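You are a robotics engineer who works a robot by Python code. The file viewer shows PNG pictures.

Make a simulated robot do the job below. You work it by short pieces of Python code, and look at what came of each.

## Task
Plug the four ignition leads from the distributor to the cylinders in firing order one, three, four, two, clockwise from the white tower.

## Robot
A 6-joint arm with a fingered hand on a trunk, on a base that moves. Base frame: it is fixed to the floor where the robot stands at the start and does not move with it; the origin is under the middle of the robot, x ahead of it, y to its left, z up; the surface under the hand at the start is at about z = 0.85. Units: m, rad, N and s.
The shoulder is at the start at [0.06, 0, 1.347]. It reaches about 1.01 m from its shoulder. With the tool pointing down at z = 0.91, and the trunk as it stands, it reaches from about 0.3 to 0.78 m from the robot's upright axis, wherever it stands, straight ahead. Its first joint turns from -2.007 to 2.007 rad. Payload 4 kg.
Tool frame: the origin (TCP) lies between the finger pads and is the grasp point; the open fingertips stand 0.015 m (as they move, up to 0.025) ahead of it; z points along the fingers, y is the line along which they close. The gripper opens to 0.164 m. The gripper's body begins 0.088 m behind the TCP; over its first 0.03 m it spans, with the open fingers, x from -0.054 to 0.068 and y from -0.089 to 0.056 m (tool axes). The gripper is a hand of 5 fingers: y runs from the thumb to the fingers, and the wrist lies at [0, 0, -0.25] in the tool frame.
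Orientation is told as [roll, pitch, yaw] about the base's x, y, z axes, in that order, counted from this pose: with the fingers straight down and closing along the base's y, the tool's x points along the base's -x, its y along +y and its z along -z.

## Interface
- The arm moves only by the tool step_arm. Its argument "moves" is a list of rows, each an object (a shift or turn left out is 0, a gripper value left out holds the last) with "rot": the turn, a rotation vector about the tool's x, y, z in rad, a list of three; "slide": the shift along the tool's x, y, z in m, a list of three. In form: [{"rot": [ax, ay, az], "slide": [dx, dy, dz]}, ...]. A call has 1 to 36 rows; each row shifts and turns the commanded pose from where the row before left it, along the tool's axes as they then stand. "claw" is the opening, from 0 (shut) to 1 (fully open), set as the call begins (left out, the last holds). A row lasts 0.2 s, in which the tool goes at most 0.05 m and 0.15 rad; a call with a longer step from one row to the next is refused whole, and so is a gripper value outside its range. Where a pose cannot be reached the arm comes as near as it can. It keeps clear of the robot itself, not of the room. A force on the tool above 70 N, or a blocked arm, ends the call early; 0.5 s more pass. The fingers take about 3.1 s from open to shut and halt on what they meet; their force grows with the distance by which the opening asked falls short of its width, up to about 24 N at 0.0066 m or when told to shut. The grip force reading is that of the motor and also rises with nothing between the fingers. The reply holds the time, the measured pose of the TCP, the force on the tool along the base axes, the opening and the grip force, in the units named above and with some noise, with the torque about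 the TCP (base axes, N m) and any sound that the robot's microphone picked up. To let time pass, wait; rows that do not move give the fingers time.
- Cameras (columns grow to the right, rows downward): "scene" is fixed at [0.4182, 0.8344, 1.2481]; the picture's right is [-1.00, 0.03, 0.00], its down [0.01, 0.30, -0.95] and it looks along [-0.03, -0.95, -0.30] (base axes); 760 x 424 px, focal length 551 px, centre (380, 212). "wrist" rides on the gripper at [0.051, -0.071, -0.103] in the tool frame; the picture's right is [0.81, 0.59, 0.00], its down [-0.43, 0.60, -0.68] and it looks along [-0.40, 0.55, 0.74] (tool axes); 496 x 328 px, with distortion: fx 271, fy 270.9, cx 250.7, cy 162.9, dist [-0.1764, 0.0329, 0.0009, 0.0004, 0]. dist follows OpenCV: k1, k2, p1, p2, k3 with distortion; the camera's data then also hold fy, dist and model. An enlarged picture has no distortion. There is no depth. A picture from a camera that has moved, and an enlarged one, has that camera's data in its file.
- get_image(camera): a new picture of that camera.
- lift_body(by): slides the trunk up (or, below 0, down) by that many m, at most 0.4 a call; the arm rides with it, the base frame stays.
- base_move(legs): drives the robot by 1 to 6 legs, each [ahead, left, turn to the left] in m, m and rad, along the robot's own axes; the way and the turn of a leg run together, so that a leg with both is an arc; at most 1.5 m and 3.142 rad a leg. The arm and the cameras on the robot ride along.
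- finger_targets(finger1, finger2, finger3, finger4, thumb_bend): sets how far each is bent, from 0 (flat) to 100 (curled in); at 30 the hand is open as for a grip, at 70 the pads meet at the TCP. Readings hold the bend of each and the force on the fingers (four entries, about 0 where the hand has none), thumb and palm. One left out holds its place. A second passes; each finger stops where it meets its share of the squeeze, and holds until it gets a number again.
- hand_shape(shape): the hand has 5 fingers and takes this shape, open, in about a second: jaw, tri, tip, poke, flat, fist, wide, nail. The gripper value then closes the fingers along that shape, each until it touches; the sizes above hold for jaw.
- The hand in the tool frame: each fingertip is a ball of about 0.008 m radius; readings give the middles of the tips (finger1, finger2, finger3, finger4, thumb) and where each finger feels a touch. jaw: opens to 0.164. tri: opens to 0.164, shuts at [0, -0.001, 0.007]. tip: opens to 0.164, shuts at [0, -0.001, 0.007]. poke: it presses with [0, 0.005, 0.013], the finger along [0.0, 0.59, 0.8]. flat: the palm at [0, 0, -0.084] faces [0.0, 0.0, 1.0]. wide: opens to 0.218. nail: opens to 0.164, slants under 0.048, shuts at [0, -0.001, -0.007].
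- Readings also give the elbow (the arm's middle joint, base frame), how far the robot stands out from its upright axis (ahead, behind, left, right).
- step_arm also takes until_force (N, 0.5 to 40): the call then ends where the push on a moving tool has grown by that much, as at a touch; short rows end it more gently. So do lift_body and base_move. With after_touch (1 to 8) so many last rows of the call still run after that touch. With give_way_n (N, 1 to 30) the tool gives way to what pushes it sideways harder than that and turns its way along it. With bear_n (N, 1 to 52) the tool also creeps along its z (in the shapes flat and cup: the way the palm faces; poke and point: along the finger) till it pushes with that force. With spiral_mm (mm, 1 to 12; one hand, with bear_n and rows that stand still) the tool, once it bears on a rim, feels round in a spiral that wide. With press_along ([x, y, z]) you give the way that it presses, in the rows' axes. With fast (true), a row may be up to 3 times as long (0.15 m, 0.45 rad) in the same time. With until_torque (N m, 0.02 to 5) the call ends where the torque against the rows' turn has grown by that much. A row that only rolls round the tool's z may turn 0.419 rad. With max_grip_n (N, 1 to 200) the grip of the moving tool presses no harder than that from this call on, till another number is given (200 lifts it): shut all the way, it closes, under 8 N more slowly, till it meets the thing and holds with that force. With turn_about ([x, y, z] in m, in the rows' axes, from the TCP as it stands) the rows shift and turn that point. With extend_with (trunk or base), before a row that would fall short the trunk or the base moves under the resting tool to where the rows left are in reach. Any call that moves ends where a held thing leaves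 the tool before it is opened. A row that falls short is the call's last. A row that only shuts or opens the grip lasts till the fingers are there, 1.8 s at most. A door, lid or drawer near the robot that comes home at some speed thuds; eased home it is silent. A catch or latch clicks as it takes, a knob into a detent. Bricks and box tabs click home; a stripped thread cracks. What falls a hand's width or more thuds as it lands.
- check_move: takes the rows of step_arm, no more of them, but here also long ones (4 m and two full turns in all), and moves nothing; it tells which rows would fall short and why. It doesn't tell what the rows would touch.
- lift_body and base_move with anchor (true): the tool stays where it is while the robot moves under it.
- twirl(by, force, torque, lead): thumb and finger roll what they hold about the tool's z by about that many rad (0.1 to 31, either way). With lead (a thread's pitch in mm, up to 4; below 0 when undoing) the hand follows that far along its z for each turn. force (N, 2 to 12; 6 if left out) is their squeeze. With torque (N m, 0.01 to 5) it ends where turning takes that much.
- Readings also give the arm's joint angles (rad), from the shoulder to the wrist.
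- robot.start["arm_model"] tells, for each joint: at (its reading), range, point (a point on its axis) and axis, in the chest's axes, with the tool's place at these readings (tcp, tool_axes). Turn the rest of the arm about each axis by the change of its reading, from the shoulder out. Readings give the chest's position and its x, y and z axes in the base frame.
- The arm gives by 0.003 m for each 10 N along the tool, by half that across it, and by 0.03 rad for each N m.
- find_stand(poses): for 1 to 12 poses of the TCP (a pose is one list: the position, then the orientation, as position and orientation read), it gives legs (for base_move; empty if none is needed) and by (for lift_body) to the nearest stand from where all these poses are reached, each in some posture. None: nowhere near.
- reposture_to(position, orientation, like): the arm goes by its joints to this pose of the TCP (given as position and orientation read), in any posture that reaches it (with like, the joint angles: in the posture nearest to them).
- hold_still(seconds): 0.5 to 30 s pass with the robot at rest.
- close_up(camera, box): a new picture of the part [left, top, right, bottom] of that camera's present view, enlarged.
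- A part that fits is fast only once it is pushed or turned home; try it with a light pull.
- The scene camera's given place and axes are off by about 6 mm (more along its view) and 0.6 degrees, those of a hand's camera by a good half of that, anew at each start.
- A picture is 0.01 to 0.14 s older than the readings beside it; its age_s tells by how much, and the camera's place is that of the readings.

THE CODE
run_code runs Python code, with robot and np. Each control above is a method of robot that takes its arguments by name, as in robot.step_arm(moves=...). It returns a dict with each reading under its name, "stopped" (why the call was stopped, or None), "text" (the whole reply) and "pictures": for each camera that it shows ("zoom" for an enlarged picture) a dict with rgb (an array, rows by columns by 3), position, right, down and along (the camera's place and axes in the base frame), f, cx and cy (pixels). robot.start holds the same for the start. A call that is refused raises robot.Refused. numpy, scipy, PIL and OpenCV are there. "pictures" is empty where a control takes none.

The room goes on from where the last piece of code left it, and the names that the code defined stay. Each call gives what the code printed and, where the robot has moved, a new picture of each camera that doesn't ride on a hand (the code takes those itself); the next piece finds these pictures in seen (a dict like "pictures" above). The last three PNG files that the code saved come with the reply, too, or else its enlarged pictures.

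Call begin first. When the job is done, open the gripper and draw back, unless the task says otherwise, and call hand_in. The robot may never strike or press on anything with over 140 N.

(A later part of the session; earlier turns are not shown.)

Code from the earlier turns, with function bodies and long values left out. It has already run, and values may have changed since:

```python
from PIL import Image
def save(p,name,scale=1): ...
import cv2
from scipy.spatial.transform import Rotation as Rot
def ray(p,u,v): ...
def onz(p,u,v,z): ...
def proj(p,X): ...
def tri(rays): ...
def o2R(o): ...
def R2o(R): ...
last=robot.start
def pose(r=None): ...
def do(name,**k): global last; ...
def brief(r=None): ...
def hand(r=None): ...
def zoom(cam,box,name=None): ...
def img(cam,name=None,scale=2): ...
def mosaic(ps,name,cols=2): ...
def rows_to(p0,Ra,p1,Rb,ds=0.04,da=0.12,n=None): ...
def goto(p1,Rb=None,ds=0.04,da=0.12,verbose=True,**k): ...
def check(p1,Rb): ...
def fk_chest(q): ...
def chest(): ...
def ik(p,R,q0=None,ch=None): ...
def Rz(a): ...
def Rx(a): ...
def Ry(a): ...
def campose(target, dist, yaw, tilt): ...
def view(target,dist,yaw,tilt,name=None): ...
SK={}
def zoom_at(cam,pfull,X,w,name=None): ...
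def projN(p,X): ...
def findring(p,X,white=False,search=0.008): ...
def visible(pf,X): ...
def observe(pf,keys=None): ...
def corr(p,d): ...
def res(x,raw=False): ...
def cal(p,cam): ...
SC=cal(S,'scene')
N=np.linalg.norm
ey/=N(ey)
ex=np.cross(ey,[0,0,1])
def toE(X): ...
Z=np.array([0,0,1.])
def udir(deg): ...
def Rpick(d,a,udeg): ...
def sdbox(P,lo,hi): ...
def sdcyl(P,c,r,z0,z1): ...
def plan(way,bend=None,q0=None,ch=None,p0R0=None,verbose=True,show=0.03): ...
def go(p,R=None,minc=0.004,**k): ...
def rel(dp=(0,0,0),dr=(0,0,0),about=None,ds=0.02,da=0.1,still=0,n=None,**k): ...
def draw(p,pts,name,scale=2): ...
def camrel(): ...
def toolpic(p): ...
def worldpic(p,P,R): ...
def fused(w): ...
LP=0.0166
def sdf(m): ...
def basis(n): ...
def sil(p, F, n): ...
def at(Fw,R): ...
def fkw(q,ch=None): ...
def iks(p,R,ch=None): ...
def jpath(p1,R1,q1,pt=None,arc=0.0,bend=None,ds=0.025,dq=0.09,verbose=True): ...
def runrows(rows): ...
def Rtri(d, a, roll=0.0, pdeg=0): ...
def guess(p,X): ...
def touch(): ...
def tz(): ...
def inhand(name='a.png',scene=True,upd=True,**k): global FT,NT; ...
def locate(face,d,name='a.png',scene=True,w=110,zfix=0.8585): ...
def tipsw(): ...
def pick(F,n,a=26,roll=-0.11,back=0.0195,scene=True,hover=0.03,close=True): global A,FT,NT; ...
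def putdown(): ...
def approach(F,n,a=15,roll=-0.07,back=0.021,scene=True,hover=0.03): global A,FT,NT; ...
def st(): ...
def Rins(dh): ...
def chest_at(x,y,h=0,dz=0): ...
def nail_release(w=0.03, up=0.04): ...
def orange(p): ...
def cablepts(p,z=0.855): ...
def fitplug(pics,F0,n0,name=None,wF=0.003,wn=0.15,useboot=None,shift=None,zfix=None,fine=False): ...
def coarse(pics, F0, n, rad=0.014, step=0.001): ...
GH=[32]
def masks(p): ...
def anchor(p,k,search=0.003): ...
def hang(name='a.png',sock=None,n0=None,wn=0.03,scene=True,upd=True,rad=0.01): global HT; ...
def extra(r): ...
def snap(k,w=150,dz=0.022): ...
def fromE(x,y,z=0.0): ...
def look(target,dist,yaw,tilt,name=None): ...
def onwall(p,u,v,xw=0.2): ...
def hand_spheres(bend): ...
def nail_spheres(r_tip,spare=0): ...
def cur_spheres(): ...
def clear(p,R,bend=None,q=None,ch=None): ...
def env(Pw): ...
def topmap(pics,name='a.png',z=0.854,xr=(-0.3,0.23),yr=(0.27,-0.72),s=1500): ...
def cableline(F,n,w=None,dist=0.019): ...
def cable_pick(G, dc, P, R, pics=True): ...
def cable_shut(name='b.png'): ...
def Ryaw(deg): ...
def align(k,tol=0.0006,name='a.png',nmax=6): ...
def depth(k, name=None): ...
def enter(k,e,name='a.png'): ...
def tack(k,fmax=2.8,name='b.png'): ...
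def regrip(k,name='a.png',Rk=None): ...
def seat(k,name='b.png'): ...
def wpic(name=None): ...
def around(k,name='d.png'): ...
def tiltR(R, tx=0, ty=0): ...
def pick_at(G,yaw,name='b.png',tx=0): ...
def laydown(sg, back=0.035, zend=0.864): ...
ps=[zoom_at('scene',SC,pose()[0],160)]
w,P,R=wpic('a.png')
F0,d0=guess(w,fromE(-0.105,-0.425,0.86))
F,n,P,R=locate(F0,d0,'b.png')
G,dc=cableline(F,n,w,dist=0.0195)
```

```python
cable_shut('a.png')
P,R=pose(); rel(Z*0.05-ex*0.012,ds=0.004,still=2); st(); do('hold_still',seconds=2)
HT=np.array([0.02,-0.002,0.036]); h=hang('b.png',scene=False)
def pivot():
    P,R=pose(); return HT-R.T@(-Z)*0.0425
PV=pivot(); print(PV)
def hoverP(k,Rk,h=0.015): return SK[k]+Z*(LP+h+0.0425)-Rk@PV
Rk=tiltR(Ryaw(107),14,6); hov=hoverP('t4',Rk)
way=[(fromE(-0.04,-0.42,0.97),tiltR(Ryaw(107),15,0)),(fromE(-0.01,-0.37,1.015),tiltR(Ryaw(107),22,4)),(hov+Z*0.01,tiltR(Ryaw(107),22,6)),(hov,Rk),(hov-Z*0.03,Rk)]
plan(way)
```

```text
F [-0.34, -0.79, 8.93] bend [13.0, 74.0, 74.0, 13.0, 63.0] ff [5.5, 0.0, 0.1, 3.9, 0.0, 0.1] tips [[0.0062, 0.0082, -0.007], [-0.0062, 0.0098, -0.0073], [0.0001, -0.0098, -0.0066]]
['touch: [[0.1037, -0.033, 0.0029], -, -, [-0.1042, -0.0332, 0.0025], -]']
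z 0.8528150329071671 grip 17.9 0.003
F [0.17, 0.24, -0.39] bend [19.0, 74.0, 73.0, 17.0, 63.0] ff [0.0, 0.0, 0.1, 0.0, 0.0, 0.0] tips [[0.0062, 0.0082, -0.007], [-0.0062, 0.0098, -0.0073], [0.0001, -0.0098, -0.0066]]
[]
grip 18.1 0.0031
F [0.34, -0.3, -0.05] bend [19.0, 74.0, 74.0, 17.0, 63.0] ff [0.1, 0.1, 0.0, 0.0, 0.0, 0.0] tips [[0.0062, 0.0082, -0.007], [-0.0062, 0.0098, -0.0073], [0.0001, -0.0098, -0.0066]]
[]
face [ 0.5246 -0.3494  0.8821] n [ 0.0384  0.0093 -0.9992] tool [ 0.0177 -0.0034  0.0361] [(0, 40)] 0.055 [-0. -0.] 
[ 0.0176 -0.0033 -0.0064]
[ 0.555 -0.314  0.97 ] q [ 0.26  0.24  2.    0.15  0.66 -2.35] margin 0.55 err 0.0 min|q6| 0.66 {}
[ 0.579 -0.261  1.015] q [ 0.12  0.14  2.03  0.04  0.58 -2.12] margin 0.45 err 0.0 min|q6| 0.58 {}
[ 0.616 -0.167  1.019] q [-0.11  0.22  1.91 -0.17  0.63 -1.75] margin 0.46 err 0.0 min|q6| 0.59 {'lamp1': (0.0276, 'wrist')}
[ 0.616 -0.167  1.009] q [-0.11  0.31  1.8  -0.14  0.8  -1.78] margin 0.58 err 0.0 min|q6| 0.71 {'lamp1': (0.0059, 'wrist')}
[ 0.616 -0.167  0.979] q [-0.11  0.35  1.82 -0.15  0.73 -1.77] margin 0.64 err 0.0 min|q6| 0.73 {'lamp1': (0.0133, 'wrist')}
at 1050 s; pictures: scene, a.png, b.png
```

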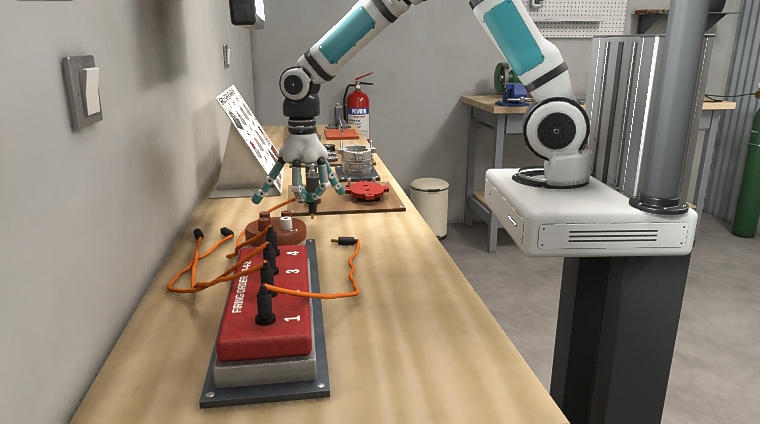

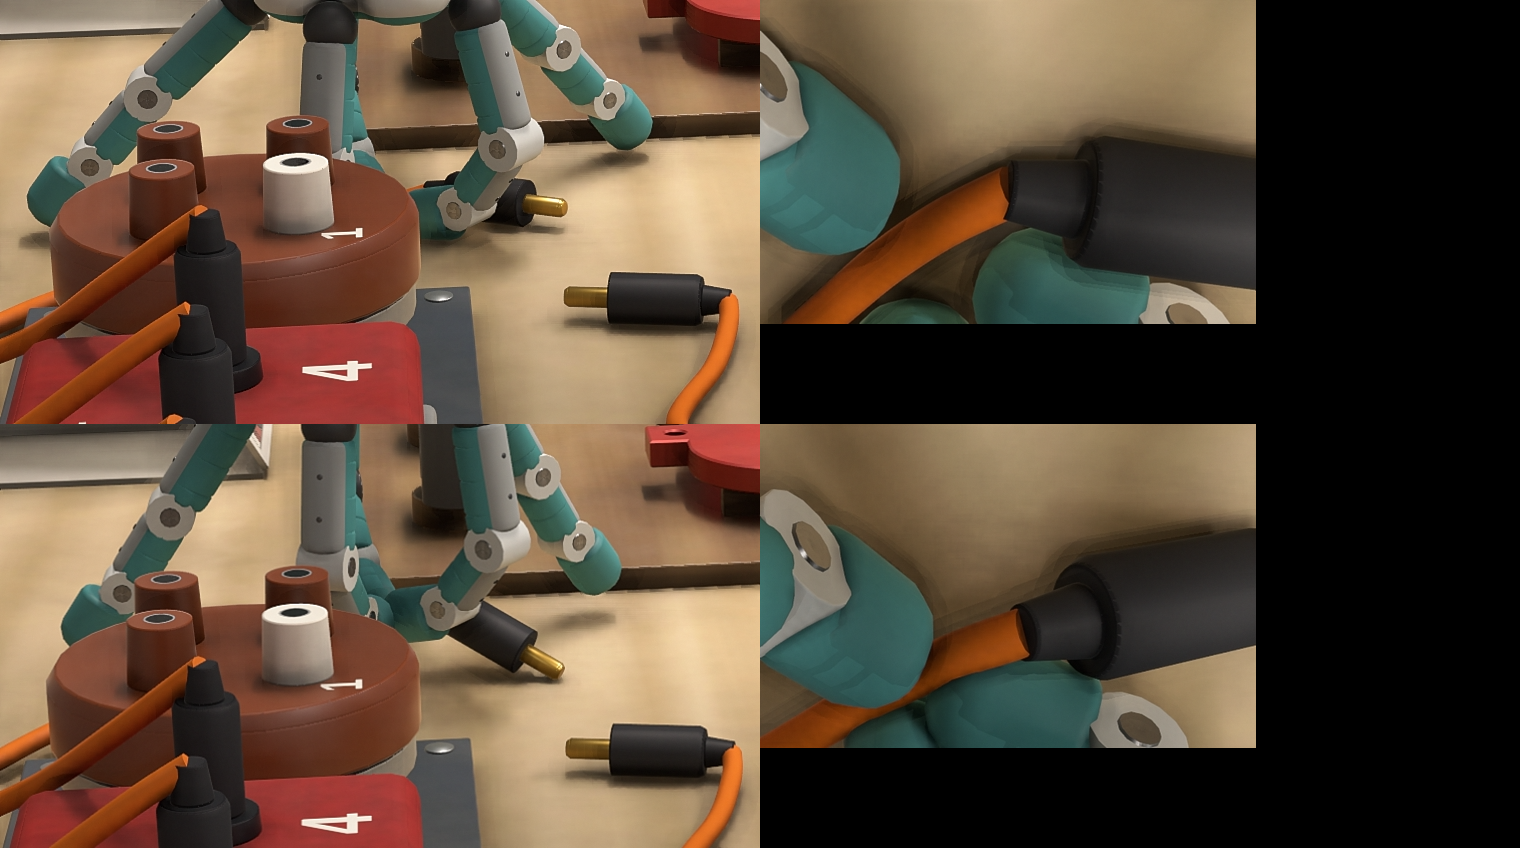

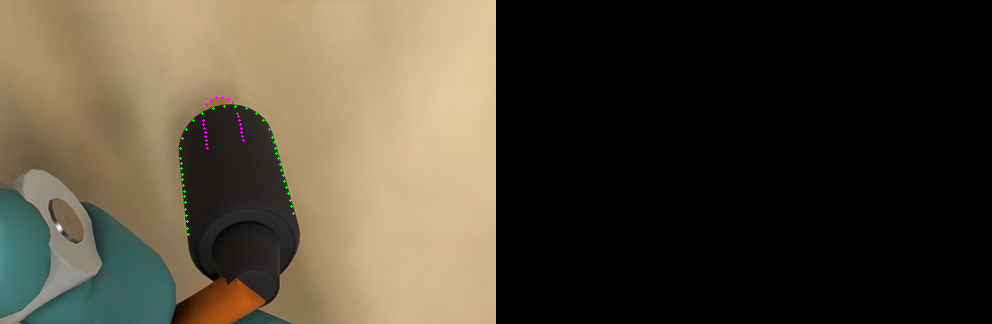

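```python
Rk=tiltR(Ryaw(107),16,6); hov=hoverP('t4',Rk)
way=[(fromE(-0.04,-0.42,0.97),tiltR(Ryaw(107),15,0)),(fromE(-0.01,-0.37,1.015),tiltR(Ryaw(107),22,4)),(hov+Z*0.008,tiltR(Ryaw(107),21,6)),(hov,Rk)]
for p,R_ in way: go(p,R_,ds=0.006,da=0.03,verbose=False)
st(); do('hold_still',seconds=4)
P,R=pose(); HT=PV+R.T@(-Z)*0.0425
h=hang('b.png','t4')
```

```text
F [0.09, -0.27, -0.2] bend [18.0, 74.0, 74.0, 17.0, 63.0] ff [0.0, 0.0, 0.0, 0.0, 0.1, 0.1] tips [[0.0062, 0.0082, -0.007], [-0.0074, 0.0081, -0.0075], [0.0001, -0.0098, -0.0066]]
[]
face [ 0.5954 -0.1767  0.97  ] n [-0.015   0.0052 -0.9999] tool [0.0294 0.0063 0.0339] [(21, 37), (0, 18)] 0.119 [ 0.   0.  -0.1  0. ] ('tip off mm', array([-5.2, -0.3, 15.2]), [array([-0.86, -0.19]), None])
at 1068 s; pictures: scene, b.png
```

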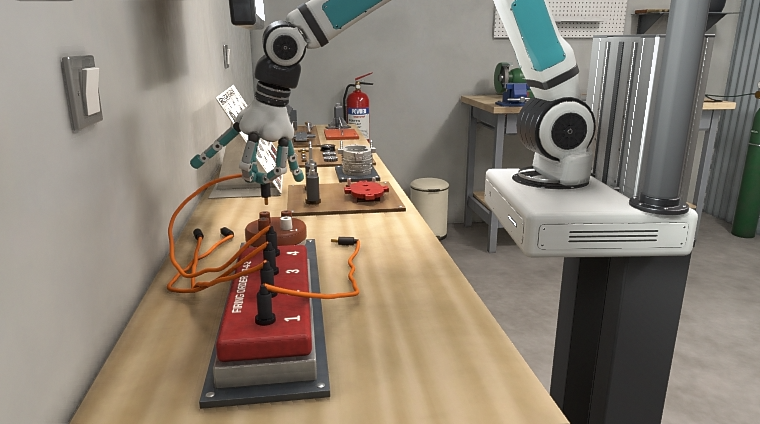

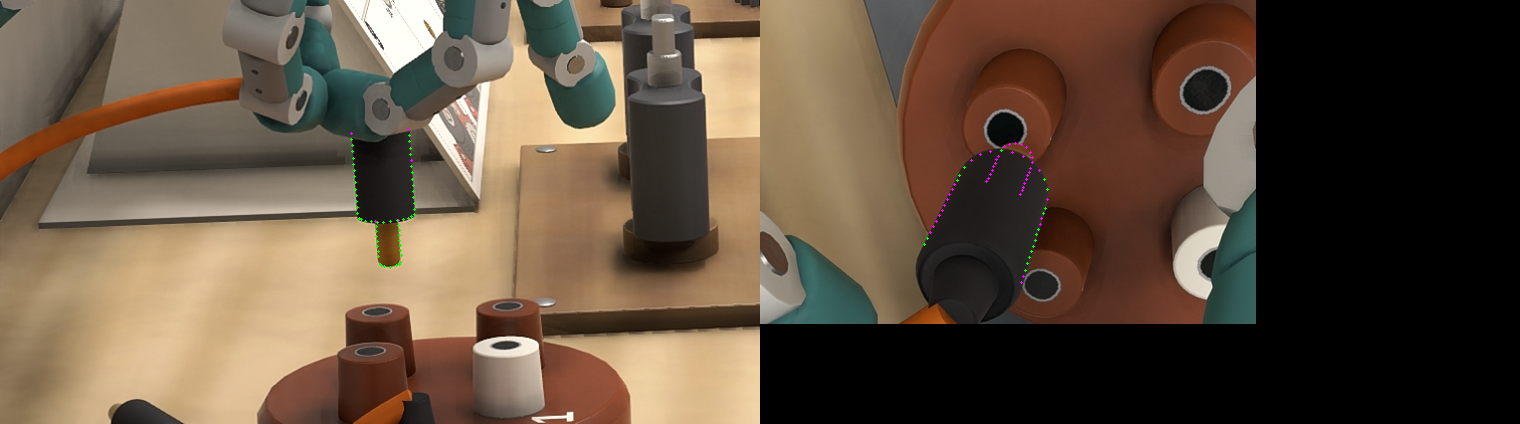

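```python
e=align('t4',name='a.png'); print(e)
def marks(k,w=80,name=None):
    p=cal(zoom_at('scene',SC,SK[k]+Z*0.015,126),'scene'); im=np.ascontiguousarray(np.asarray(p['rgb']).astype(np.uint8))
    s=2; im=cv2.resize(im,None,fx=s,fy=s,interpolation=cv2.INTER_CUBIC)
    for kk in('t1','t2','t3','t4'):
        uv=(projN(p,SK[kk])+0.5)*s-0.5; cv2.drawMarker(im,(int(round(uv[0])),int(round(uv[1]))),(0,255,0),cv2.MARKER_CROSS,8,1)
    return im[200:750,450:1250]
mosaic([marks('t4')],'c.png',1)
```

```text
face [ 0.5957 -0.177   0.97  ] n [-0.0044  0.0002 -1.    ] tool [0.0292 0.0059 0.034 ] [(21, 38), (0, 22)] 0.136 [ 0.1  0.  -0.1  0. ] ('tip off mm', array([-4.7, -0.7, 15.2]), [array([-0.85, -0.2 ]), None])
face [ 0.5958 -0.1778  0.9697] n [-0.0028  0.0066 -1.    ] tool [0.0296 0.0052 0.0343] [(21, 36), (0, 8)] 0.135 [-0.1 -0.   0.3 -0.1] ('tip off mm', array([-4.6, -1.4, 14.9]), [array([-0.85, -0.22]), None])
face [ 0.6009 -0.1768  0.9701] n [ 0.0094 -0.0228 -0.9997] tool [0.0297 0.0028 0.0341] [(20, 35), (0, 24)] 0.137 [-0.  -0.   0.1 -0. ] ('tip off mm', array([ 0.7, -0.9, 15.4]), [array([-0.44,  1.1 ]), None])
face [ 0.6004 -0.1755  0.9703] n [-0.0033 -0.0055 -1.    ] tool [0.0296 0.0042 0.0336] [(21, 36), (0, 22)] 0.134 [ 0.1  0.  -0.1  0. ] ('tip off mm', array([-0. ,  0.7, 15.6]), [array([-0.48,  1.15]), None])
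face [ 0.6    -0.1756  0.9581] n [-0.0029 -0.0072 -1.    ] tool [0.0294 0.0057 0.0333] [(21, 33), (0, 16)] 0.113 [ 0.1  0.  -0.1  0. ] ('tip off mm', array([-0.4,  0.5,  3.4]), [array([-1.  , -0.62]), None])
face [ 0.6    -0.1755  0.9581] n [-0.0036 -0.0062 -1.    ] tool [0.0294 0.0058 0.0333] [(21, 32), (0, 17)] 0.105 [ 0.   0.  -0.1  0. ] ('tip off mm', array([-0.4,  0.6,  3.4]), [array([-1.04, -0.56]), None])
face [ 0.6014 -0.1755  0.9581] n [ 0.0068 -0.0077 -0.9999] tool [0.0291 0.005  0.033 ] [(21, 33), (0, 19)] 0.113 [-0.1 -0.   0.1 -0. ] ('tip off mm', array([1.1, 0.6, 3.3]), [array([-0.86, -0.16]), None])
face [ 0.6012 -0.1758  0.958 ] n [ 0.0024 -0.0157 -0.9999] tool [0.0295 0.0048 0.0331] [(21, 33), (0, 12)] 0.118 [ 0.1  0.  -0.1  0. ] ('tip off mm', array([0.9, 0.2, 3.2]), [array([-0.88, -0.11]), None])
face [ 0.6    -0.177   0.9578] n [-0.0027 -0.0093 -1.    ] tool [0.0295 0.0048 0.0339] [(21, 35), (0, 11)] 0.106 [-0.1 -0.   0.1 -0. ] ('tip off mm', array([-0.4, -0.9,  3.1]), [array([-0.57, -0.02]), None])
face [ 0.6002 -0.1766  0.9579] n [ 0.0009 -0.0099 -1.    ] tool [0.0292 0.0051 0.0339] [(21, 34), (0, 15)] 0.114 [ 0.   0.  -0.1  0. ] ('tip off mm', array([-0.2, -0.5,  3.1]), [array([-0.57, -0.05]), None])
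face [ 0.6001 -0.1755  0.9589] n [-0.0033 -0.0025 -1.    ] tool [0.0305 0.005  0.0328] [(21, 35), (0, 11)] 0.103 [ 0.   0.  -0.1  0. ] ('tip off mm', array([-0.3,  0.8,  4.1]), [array([-1.8 ,  0.58]), None])
face [ 0.6001 -0.1756  0.9589] n [-0.0034 -0.0074 -1.    ] tool [0.0306 0.0048 0.0328] [(21, 34), (0, 10)] 0.112 [ 0.  0. -0.  0.] ('tip off mm', array([-0.4,  0.6,  4.1]), [array([-1.8,  0.5]), None])
[-0.0003  0.0007  0.0041]
at 1089 s; pictures: scene, a.png, c.png
```

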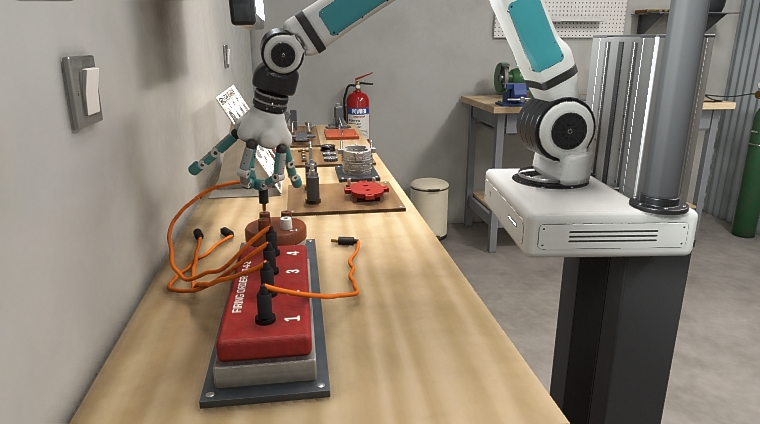

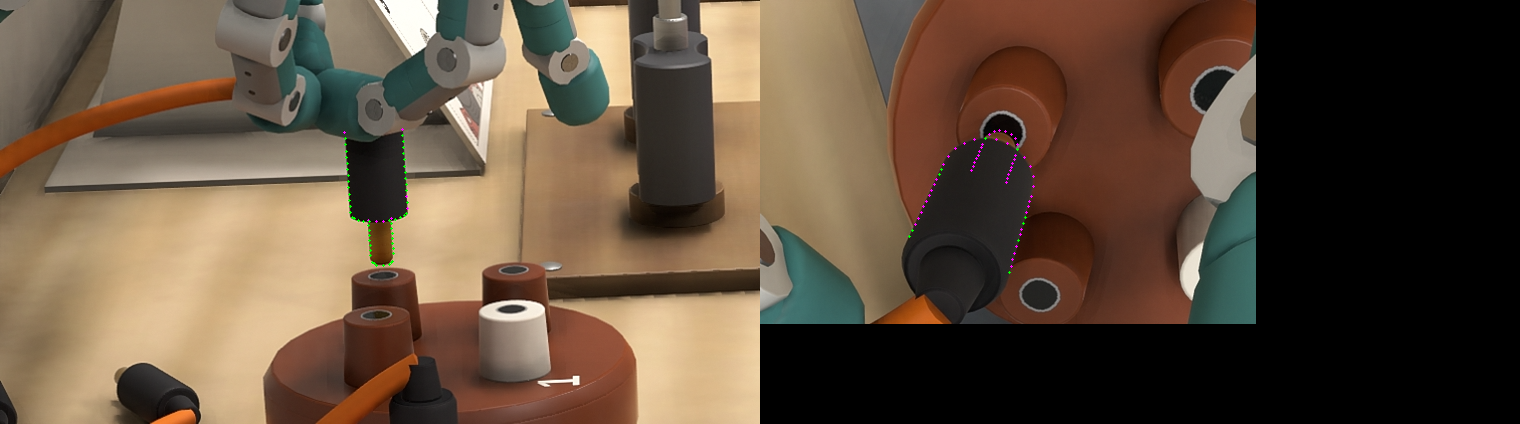

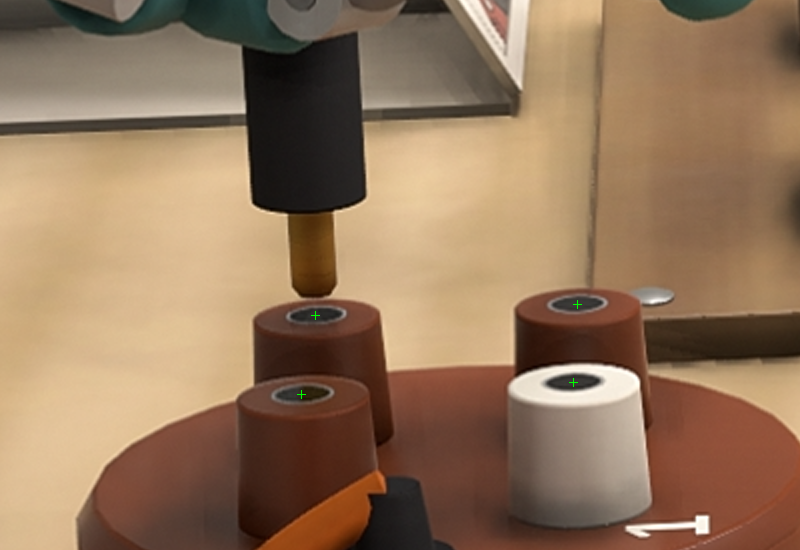

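```python
def enter2(k,e,name='e.png'):
    r=rel([-e[0]*0.7,-e[1]*0.7,-e[2]-0.0045],ds=0.0005,still=2); r=do('hold_still',seconds=0.5); print(last['position'],r['mean force'],extra(r))
    w,P,R=wpic()
    mosaic([depth(k),zoom_at('wrist',w,SK[k]+Z*0.015,140)],name,2)
enter2('t4',e)
```

```text
[0.6205, -0.1651, 0.9894] [0.0, -0.44, 1.76] ['stops so far: 1']
at 1094 s; pictures: scene, e.png
```

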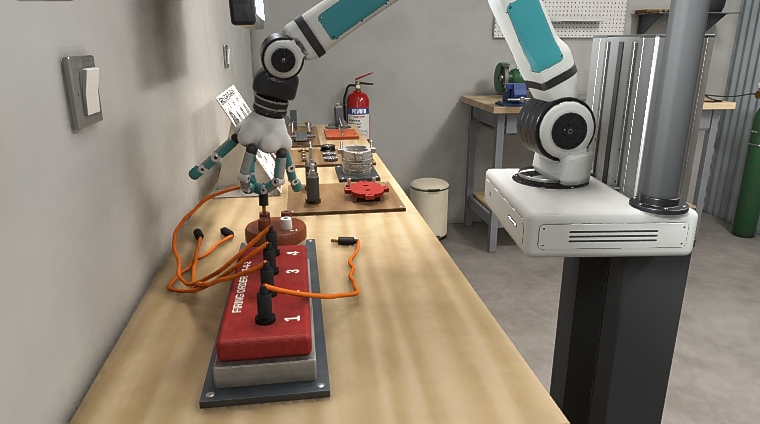

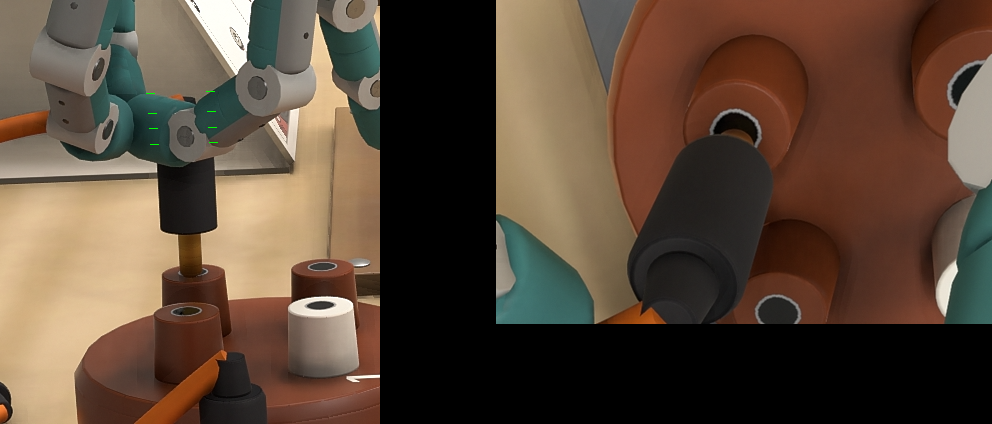

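```python
h=hang('a.png','t4',upd=False)
w,P,R=wpic(); z=zoom_at('wrist',w,SK['t4']+Z*0.005,83); im=np.asarray(z['rgb']).astype(np.uint8); Image.fromarray(im).resize((992,656),Image.BICUBIC).save('b.png')
```

```text
face [ 0.6002 -0.1749  0.9537] n [ 0.0001  0.0012 -1.    ] tool [0.0293 0.0053 0.029 ] [(17, 27), (0, 12)] 0.122 [ 0. -0. -0. -0.] ('tip off mm', array([-0.1,  1.4, -1. ]), [array([-2.15, -0.05]), None])
at 1094 s; pictures: a.png, b.png
```

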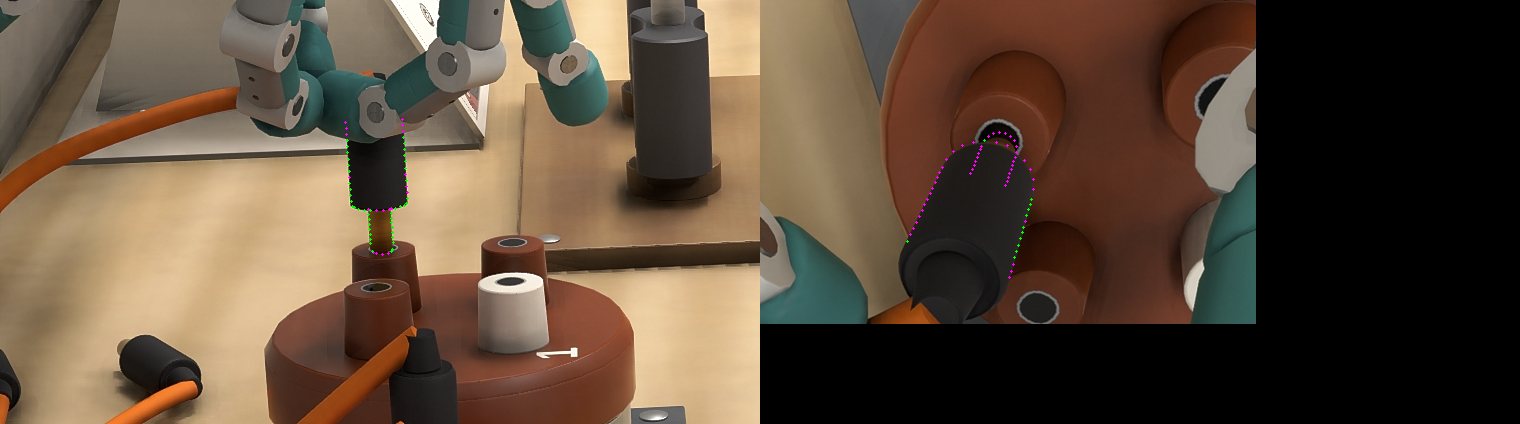

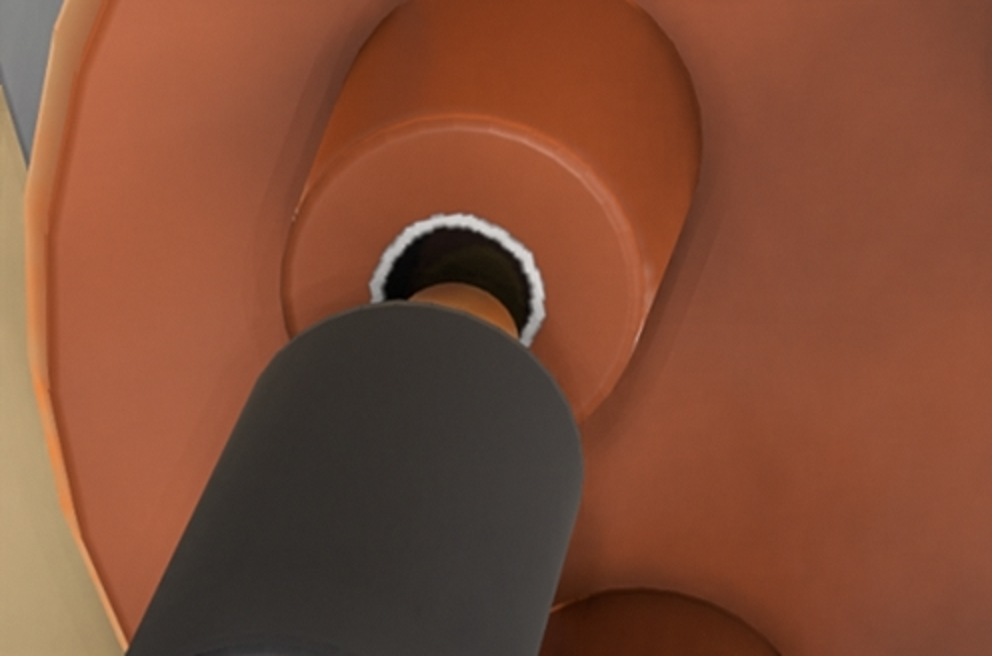

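```python
_masks0=masks
def masks(p):
    g0=GH[0]
    if np.asarray(p['rgb']).shape[1]<600 and g0==16: GH[0]=34
    try: return _masks0(p)
    finally: GH[0]=g0
h=hang('b.png','t4',upd=False)
rel(Z*0.0075,ds=0.001,still=2); st()
P,R=pose(); HT=PV+R.T@(-Z)*0.0425
e=align('t4',name='a.png'); print(e)
```

```text
face [ 0.6002 -0.1744  0.9538] n [ 0.0003  0.0123 -0.9999] tool [0.0291 0.0058 0.0288] [(17, 28), (0, 40)] 0.109 [ 0.1  0.  -0.2  0. ] ('tip off mm', array([-0.2,  2.1, -0.9]), [array([-2.15, -0.01]), None])
F [0.35, -0.37, -0.5] bend [18.0, 74.0, 74.0, 17.0, 63.0] ff [0.0, 0.1, 0.1, 0.1, 0.1, 0.1] tips [[0.0055, 0.0082, -0.0077], [-0.007, 0.0076, -0.006], [0.0001, -0.0098, -0.0066]]
[]
face [ 0.5998 -0.1766  0.9582] n [ 0.0001 -0.0135 -0.9999] tool [0.0286 0.0048 0.0317] [(21, 29), (0, 40)] 0.101 [ 0.1  0.  -0.2  0. ] ('tip off mm', array([-0.6, -0.5,  3.4]), [array([-0.46, -0.28]), None])
face [ 0.5997 -0.1764  0.9581] n [-0.0011 -0.0111 -0.9999] tool [0.0286 0.005  0.0317] [(21, 30), (0, 40)] 0.105 [ 0.1  0.  -0.2  0. ] ('tip off mm', array([-0.6, -0.3,  3.4]), [array([-0.5 , -0.27]), None])
face [ 0.6009 -0.1756  0.958 ] n [ 0.0002 -0.005  -1.    ] tool [0.0287 0.0044 0.0313] [(21, 33), (0, 40)] 0.104 [ 0. -0. -0. -0.] ('tip off mm', array([0.5, 0.6, 3.2]), [array([-0.39, -0.15]), None])
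face [ 0.6009 -0.1754  0.958 ] n [ 0.001  -0.0132 -0.9999] tool [0.0286 0.0045 0.0312] [(20, 31), (0, 40)] 0.104 [ 0.1  0.  -0.2  0. ] ('tip off mm', array([0.6, 0.6, 3.2]), [array([-0.47, -0.1 ]), None])
face [ 0.6008 -0.1767  0.9583] n [-0.0023 -0.0201 -0.9998] tool [0.0297 0.005  0.0313] [(21, 33), (0, 40)] 0.109 [ 0.1  0.  -0.2  0. ] ('tip off mm', array([ 0.4, -0.8,  3.6]), [array([-1.54, -0.09]), None])
face [ 0.6008 -0.1766  0.9583] n [-0.0011 -0.0144 -0.9999] tool [0.0296 0.0051 0.0312] [(20, 33), (0, 40)] 0.11 [ 0.1  0.  -0.2  0. ] ('tip off mm', array([ 0.4, -0.5,  3.6]), [array([-1.55, -0.09]), None])
face [ 0.6008 -0.1754  0.9582] n [-0.0016 -0.0097 -1.    ] tool [0.0289 0.0055 0.0311] [(21, 29), (0, 40)] 0.098 [ 0.1  0.  -0.2  0. ] ('tip off mm', array([0.4, 0.7, 3.4]), [array([-1.04, -0.74]), None])
face [ 0.6008 -0.1756  0.9582] n [-0.0005 -0.011  -0.9999] tool [0.0289 0.0053 0.0311] [(21, 31), (0, 40)] 0.11 [ 0.1  0.  -0.2  0. ] ('tip off mm', array([0.4, 0.5, 3.4]), [array([-1.05, -0.7 ]), None])
face [ 0.6008 -0.1755  0.9582] n [-0.0017 -0.0124 -0.9999] tool [0.0289 0.0054 0.0311] [(21, 28), (0, 40)] 0.103 [ 0.1  0.  -0.2  0. ] ('tip off mm', array([0.4, 0.5, 3.4]), [array([-1.05, -0.72]), None])
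face [ 0.6008 -0.1756  0.9582] n [-0.0012 -0.0154 -0.9999] tool [0.0289 0.0053 0.0311] [(21, 30), (0, 40)] 0.111 [ 0.1  0.  -0.2  0. ] ('tip off mm', array([0.5, 0.4, 3.4]), [array([-1.05, -0.68]), None])
face [ 0.5997 -0.1767  0.9589] n [-0.0018 -0.0085 -1.    ] tool [0.0295 0.0051 0.0314] [(21, 33), (0, 40)] 0.101 [ 0.   0.  -0.1  0. ] ('tip off mm', array([-0.7, -0.5,  4.1]), [array([-1.34, -0.26]), None])
face [ 0.5999 -0.1764  0.959 ] n [ 0.0019 -0.0088 -1.    ] tool [0.0292 0.0053 0.0314] [(21, 31), (0, 40)] 0.103 [ 0.1  0.  -0.2  0. ] ('tip off mm', array([-0.4, -0.3,  4.2]), [array([-1.28, -0.28]), None])
[-0.0005 -0.0004  0.0042]
at 1114 s; pictures: scene, b.png, a.png
```

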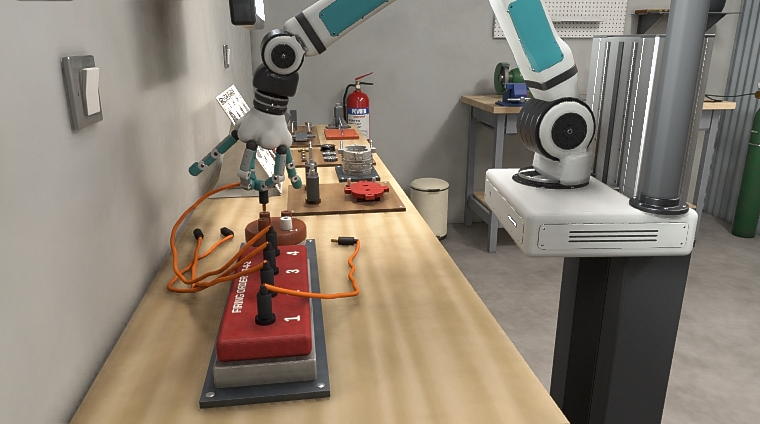

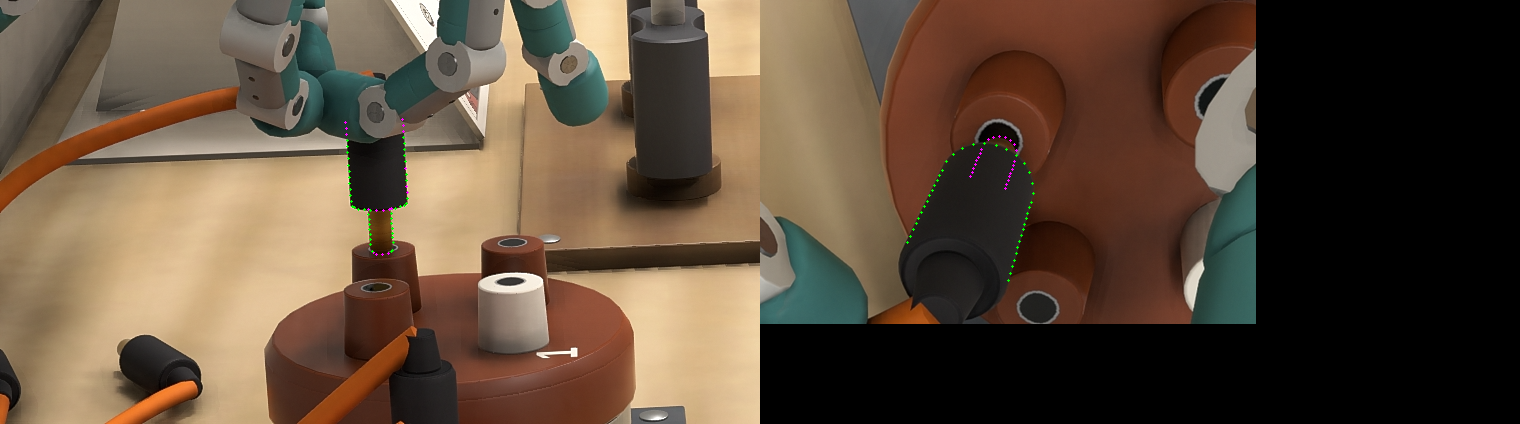

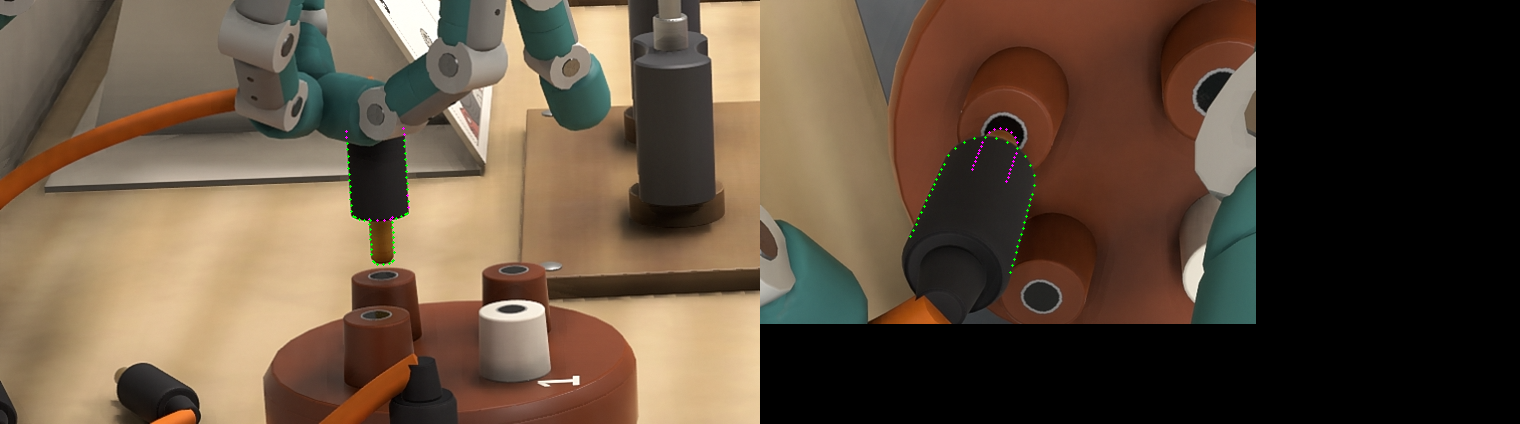

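```python
enter2('t4',np.array([0,0,e[2]])); h=hang('b.png','t4',upd=False)
```

```text
[0.6191, -0.1665, 0.9872] [0.43, -0.18, 0.73] ['stops so far: 1']
face [ 0.6001 -0.1768  0.9505] n [-0.0019 -0.0171 -0.9999] tool [0.0291 0.0047 0.0304] [(14, 32), (0, 40)] 0.13 [ 0.1  0.  -1.3  0.2] ('tip off mm', array([-0.3, -0.8, -4.3]), [None, None])
at 1118 s; pictures: scene, e.png, b.png
```

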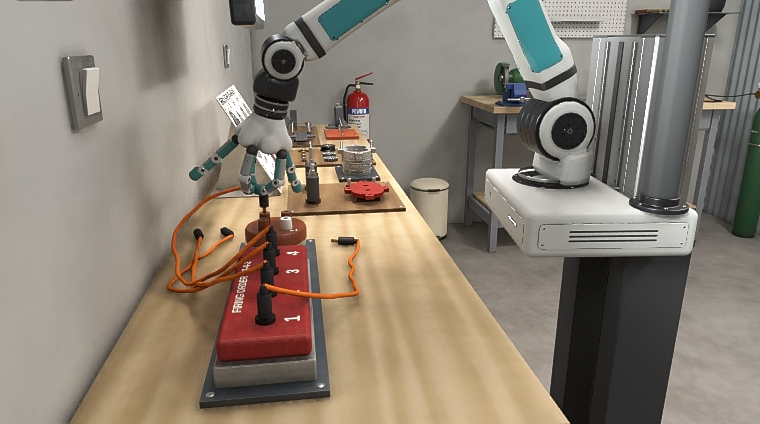

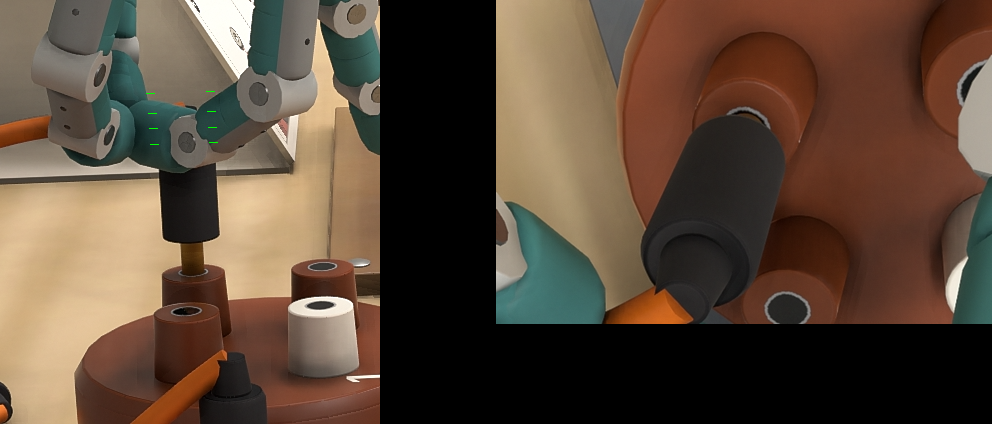

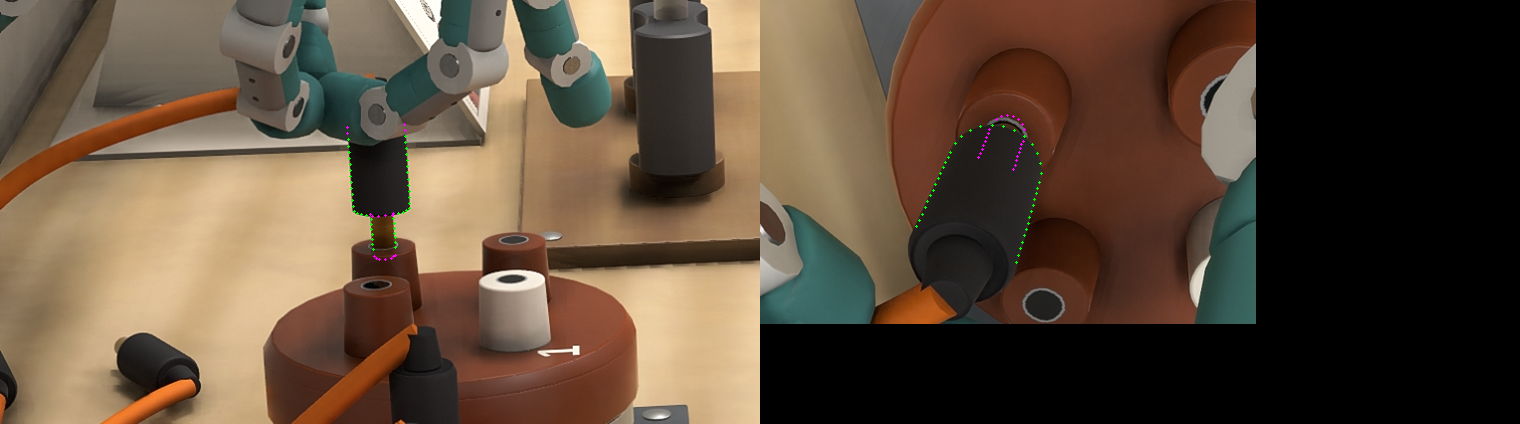

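```python
tack('t4',fmax=3.6)
```

```text
[0.6189, -0.1668, 0.9842] [0.24, 0.16, 1.57] [0.1, 0.0, 0.0, 0.1, 0.0, 0.1]
[0.6193, -0.1645, 0.9838] [0.38, -0.06, 2.05] [0.0, 0.0, 0.0, 0.0, 0.0, 0.0]
[0.62, -0.1669, 0.9816] [0.42, 0.15, 1.68] [0.1, 0.0, 0.0, 0.1, 0.0, 0.0]
[0.6195, -0.1657, 0.9778] [0.07, 0.19, 2.75] [0.1, 0.1, 0.0, 0.0, 0.0, 0.0]
[0.619, -0.1669, 0.9783] [-0.03, 0.21, 3.56] [0.1, 0.1, 0.1, 0.0, 0.0, 0.1]
[0.6199, -0.1671, 0.9752] [0.1, 0.69, 4.5] [0.0, 0.1, 0.0, 0.0, 0.0, 0.0]
[0.6182, -0.1666, 0.9756] [-0.01, -0.42, 2.1]
[0.6207, -0.1674, 0.9778] [0.26, -0.19, -0.02]
at 1132 s; pictures: scene, b.png
```

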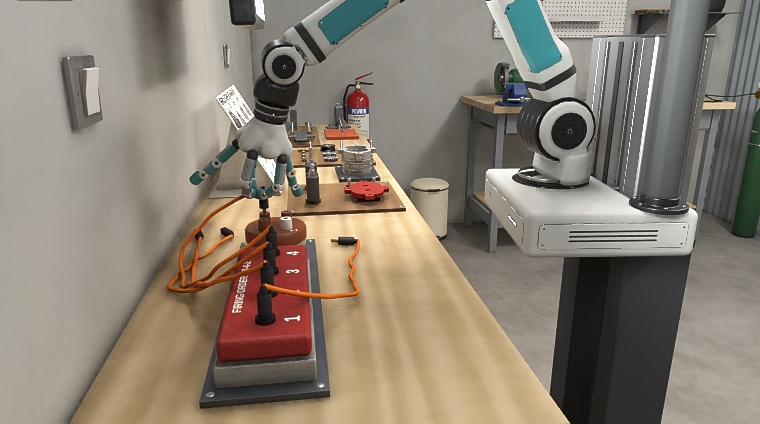

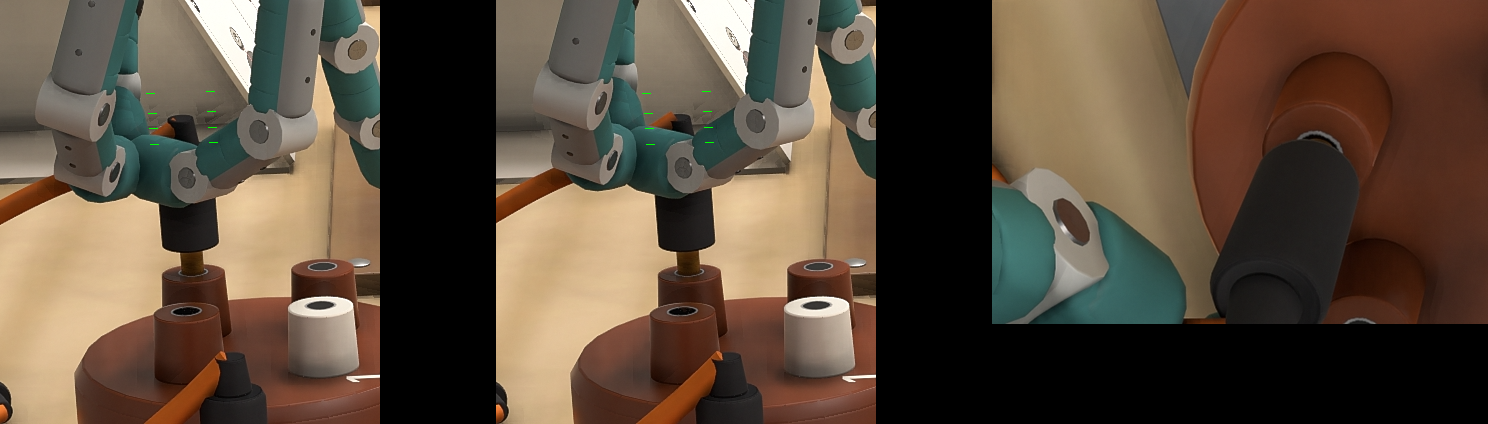

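```python
do('step_arm',moves=[{}]*4,claw=0.012/0.164); ps=[depth('t4')]; do('step_arm',moves=[{}]*5,claw=0.038/0.164); st()
P,R=pose(); ps+=[depth('t4'),zoom('wrist',[150,70,350,230])]; mosaic(ps,'a.png',3)
R1=tiltR(Ryaw(107),8,3); R2=Ryaw(107); gp=SK['t4']+Z*0.026
plan([(SK['t4']+Z*0.036,R1),(gp+Z*0.002,R2),(gp-Z*0.014,R2)])
```

```text
F [0.28, 0.03, -0.29] bend [0.0, 66.0, 66.0, 9.0, 55.0] ff [0.0, 0.0, 0.0, 0.1, 0.0, 0.1] tips [[0.0164, 0.0229, -0.0066], [-0.016, 0.022, -0.008], [-0.0002, -0.0277, -0.0083]]
[]
[ 0.6   -0.176  0.974] q [-0.07  0.37  1.79 -0.06  0.84 -1.88] margin 0.57 err 0.0 min|q6| 0.77 {'t1': (0.0291, 'f2.2'), 'lamp1': (0.0087, 'wrist')}
[ 0.6   -0.176  0.966] q [-0.05  0.47  1.66  0.    1.02 -1.94] margin 0.4 err 0.0 min|q6| 0.93 {'t1': (0.0291, 'f2.2'), 't3': (0.0268, 'f3.tip'), 't4': (0.0298, 'f2.tip'), 't2': (0.0287, 'f2.tip'), 'lamp1': (-0.0049, 'arm')}
[ 0.6   -0.176  0.95 ] q [-0.05  0.49  1.67  0.    0.99 -1.94] margin 0.43 err 0.0 min|q6| 0.99 {'dist': (0.0297, 'f2.tip'), 't1': (0.0135, 'f2.2'), 't3': (0.0111, 'f3.tip'), 't4': (0.016, 'f2.tip'), 't2': (0.0142, 'f2.tip'), 'lamp1': (0.0048, 'arm')}
at 1136 s; pictures: scene, a.png
```

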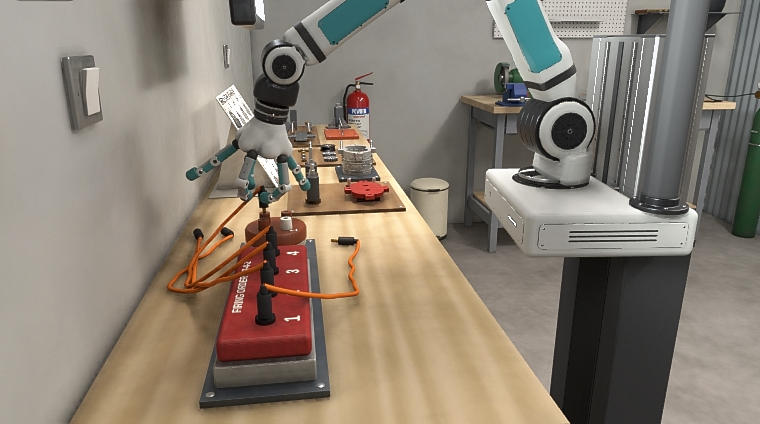

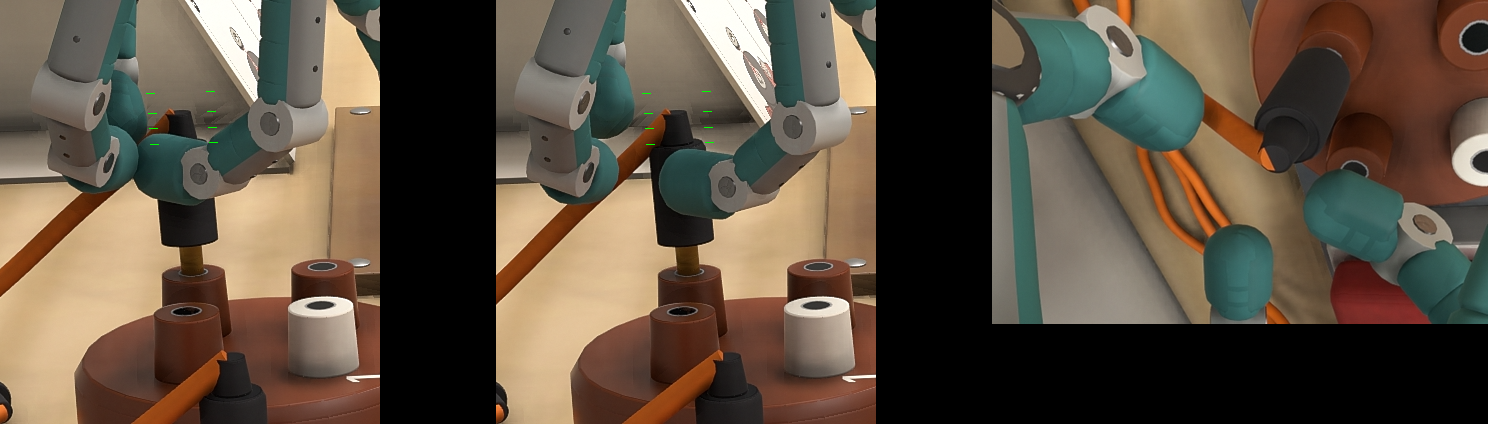

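```python
R2=tiltR(Ryaw(105),4,3)
plan([(SK['t4']+Z*0.036,R1),(gp,R2),(gp-Z*0.014,R2)])
P,R=fused(img('wrist')); tg=SK['t4']+Z*0.0435-R1@np.array([0,0,-0.0075])
rel(tg-P,Rot.from_matrix(R1@R.T).as_rotvec(),ds=0.002,da=0.02,still=2); st()
P,R=fused(img('wrist')); tg=SK['t4']+Z*0.0385-R2@np.array([0,0,-0.0075])
rel(tg-P,Rot.from_matrix(R2@R.T).as_rotvec(),ds=0.002,da=0.02,still=2); st()
around('t4')
```

```text
[ 0.6   -0.176  0.974] q [-0.07  0.37  1.79 -0.06  0.84 -1.88] margin 0.57 err 0.0 min|q6| 0.77 {'t1': (0.0291, 'f2.2'), 'lamp1': (0.0087, 'wrist')}
[ 0.6   -0.176  0.964] q [-0.07  0.42  1.73 -0.06  0.92 -1.84] margin 0.5 err 0.0 min|q6| 0.92 {'t1': (0.0234, 'f2.2'), 't3': (0.0242, 'f3.tip'), 't4': (0.026, 'f2.tip'), 't2': (0.0248, 'f2.tip'), 'lamp1': (0.0076, 'arm')}
[ 0.6   -0.176  0.95 ] q [-0.07  0.44  1.74 -0.06  0.89 -1.84] margin 0.53 err 0.0 min|q6| 0.89 {'dist': (0.0272, 'f2.tip'), 't1': (0.0094, 'f2.2'), 't3': (0.0105, 'f3.tip'), 't4': (0.0145, 'f2.tip'), 't2': (0.0127, 'f2.tip'), 'lamp1': (0.0184, 'arm')}
F [-0.16, 0.08, 0.1] bend [0.0, 66.0, 66.0, 9.0, 55.0] ff [0.0, 0.0, 0.0, 0.0, 0.1, 0.1] tips [[0.0164, 0.0229, -0.0066], [-0.016, 0.022, -0.008], [-0.0002, -0.0277, -0.0083]]
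[]
F [-0.23, 0.1, 0.17] bend [0.0, 66.0, 66.0, 9.0, 55.0] ff [0.0, 0.0, 0.0, 0.0, 0.0, 0.0] tips [[0.0164, 0.0229, -0.0066], [-0.016, 0.022, -0.008], [-0.0002, -0.0277, -0.0083]]
[]
off [ 0.5  2.4 -5.4]
F [0.01, 0.32, -0.03] bend [0.0, 66.0, 66.0, 9.0, 55.0] ff [0.0, 0.0, 0.1, 0.0, 0.0, 0.0] tips [[0.0164, 0.0229, -0.0066], [-0.016, 0.022, -0.008], [-0.0002, -0.0277, -0.0083]]
[]
at 1143 s; pictures: scene, d.png
```

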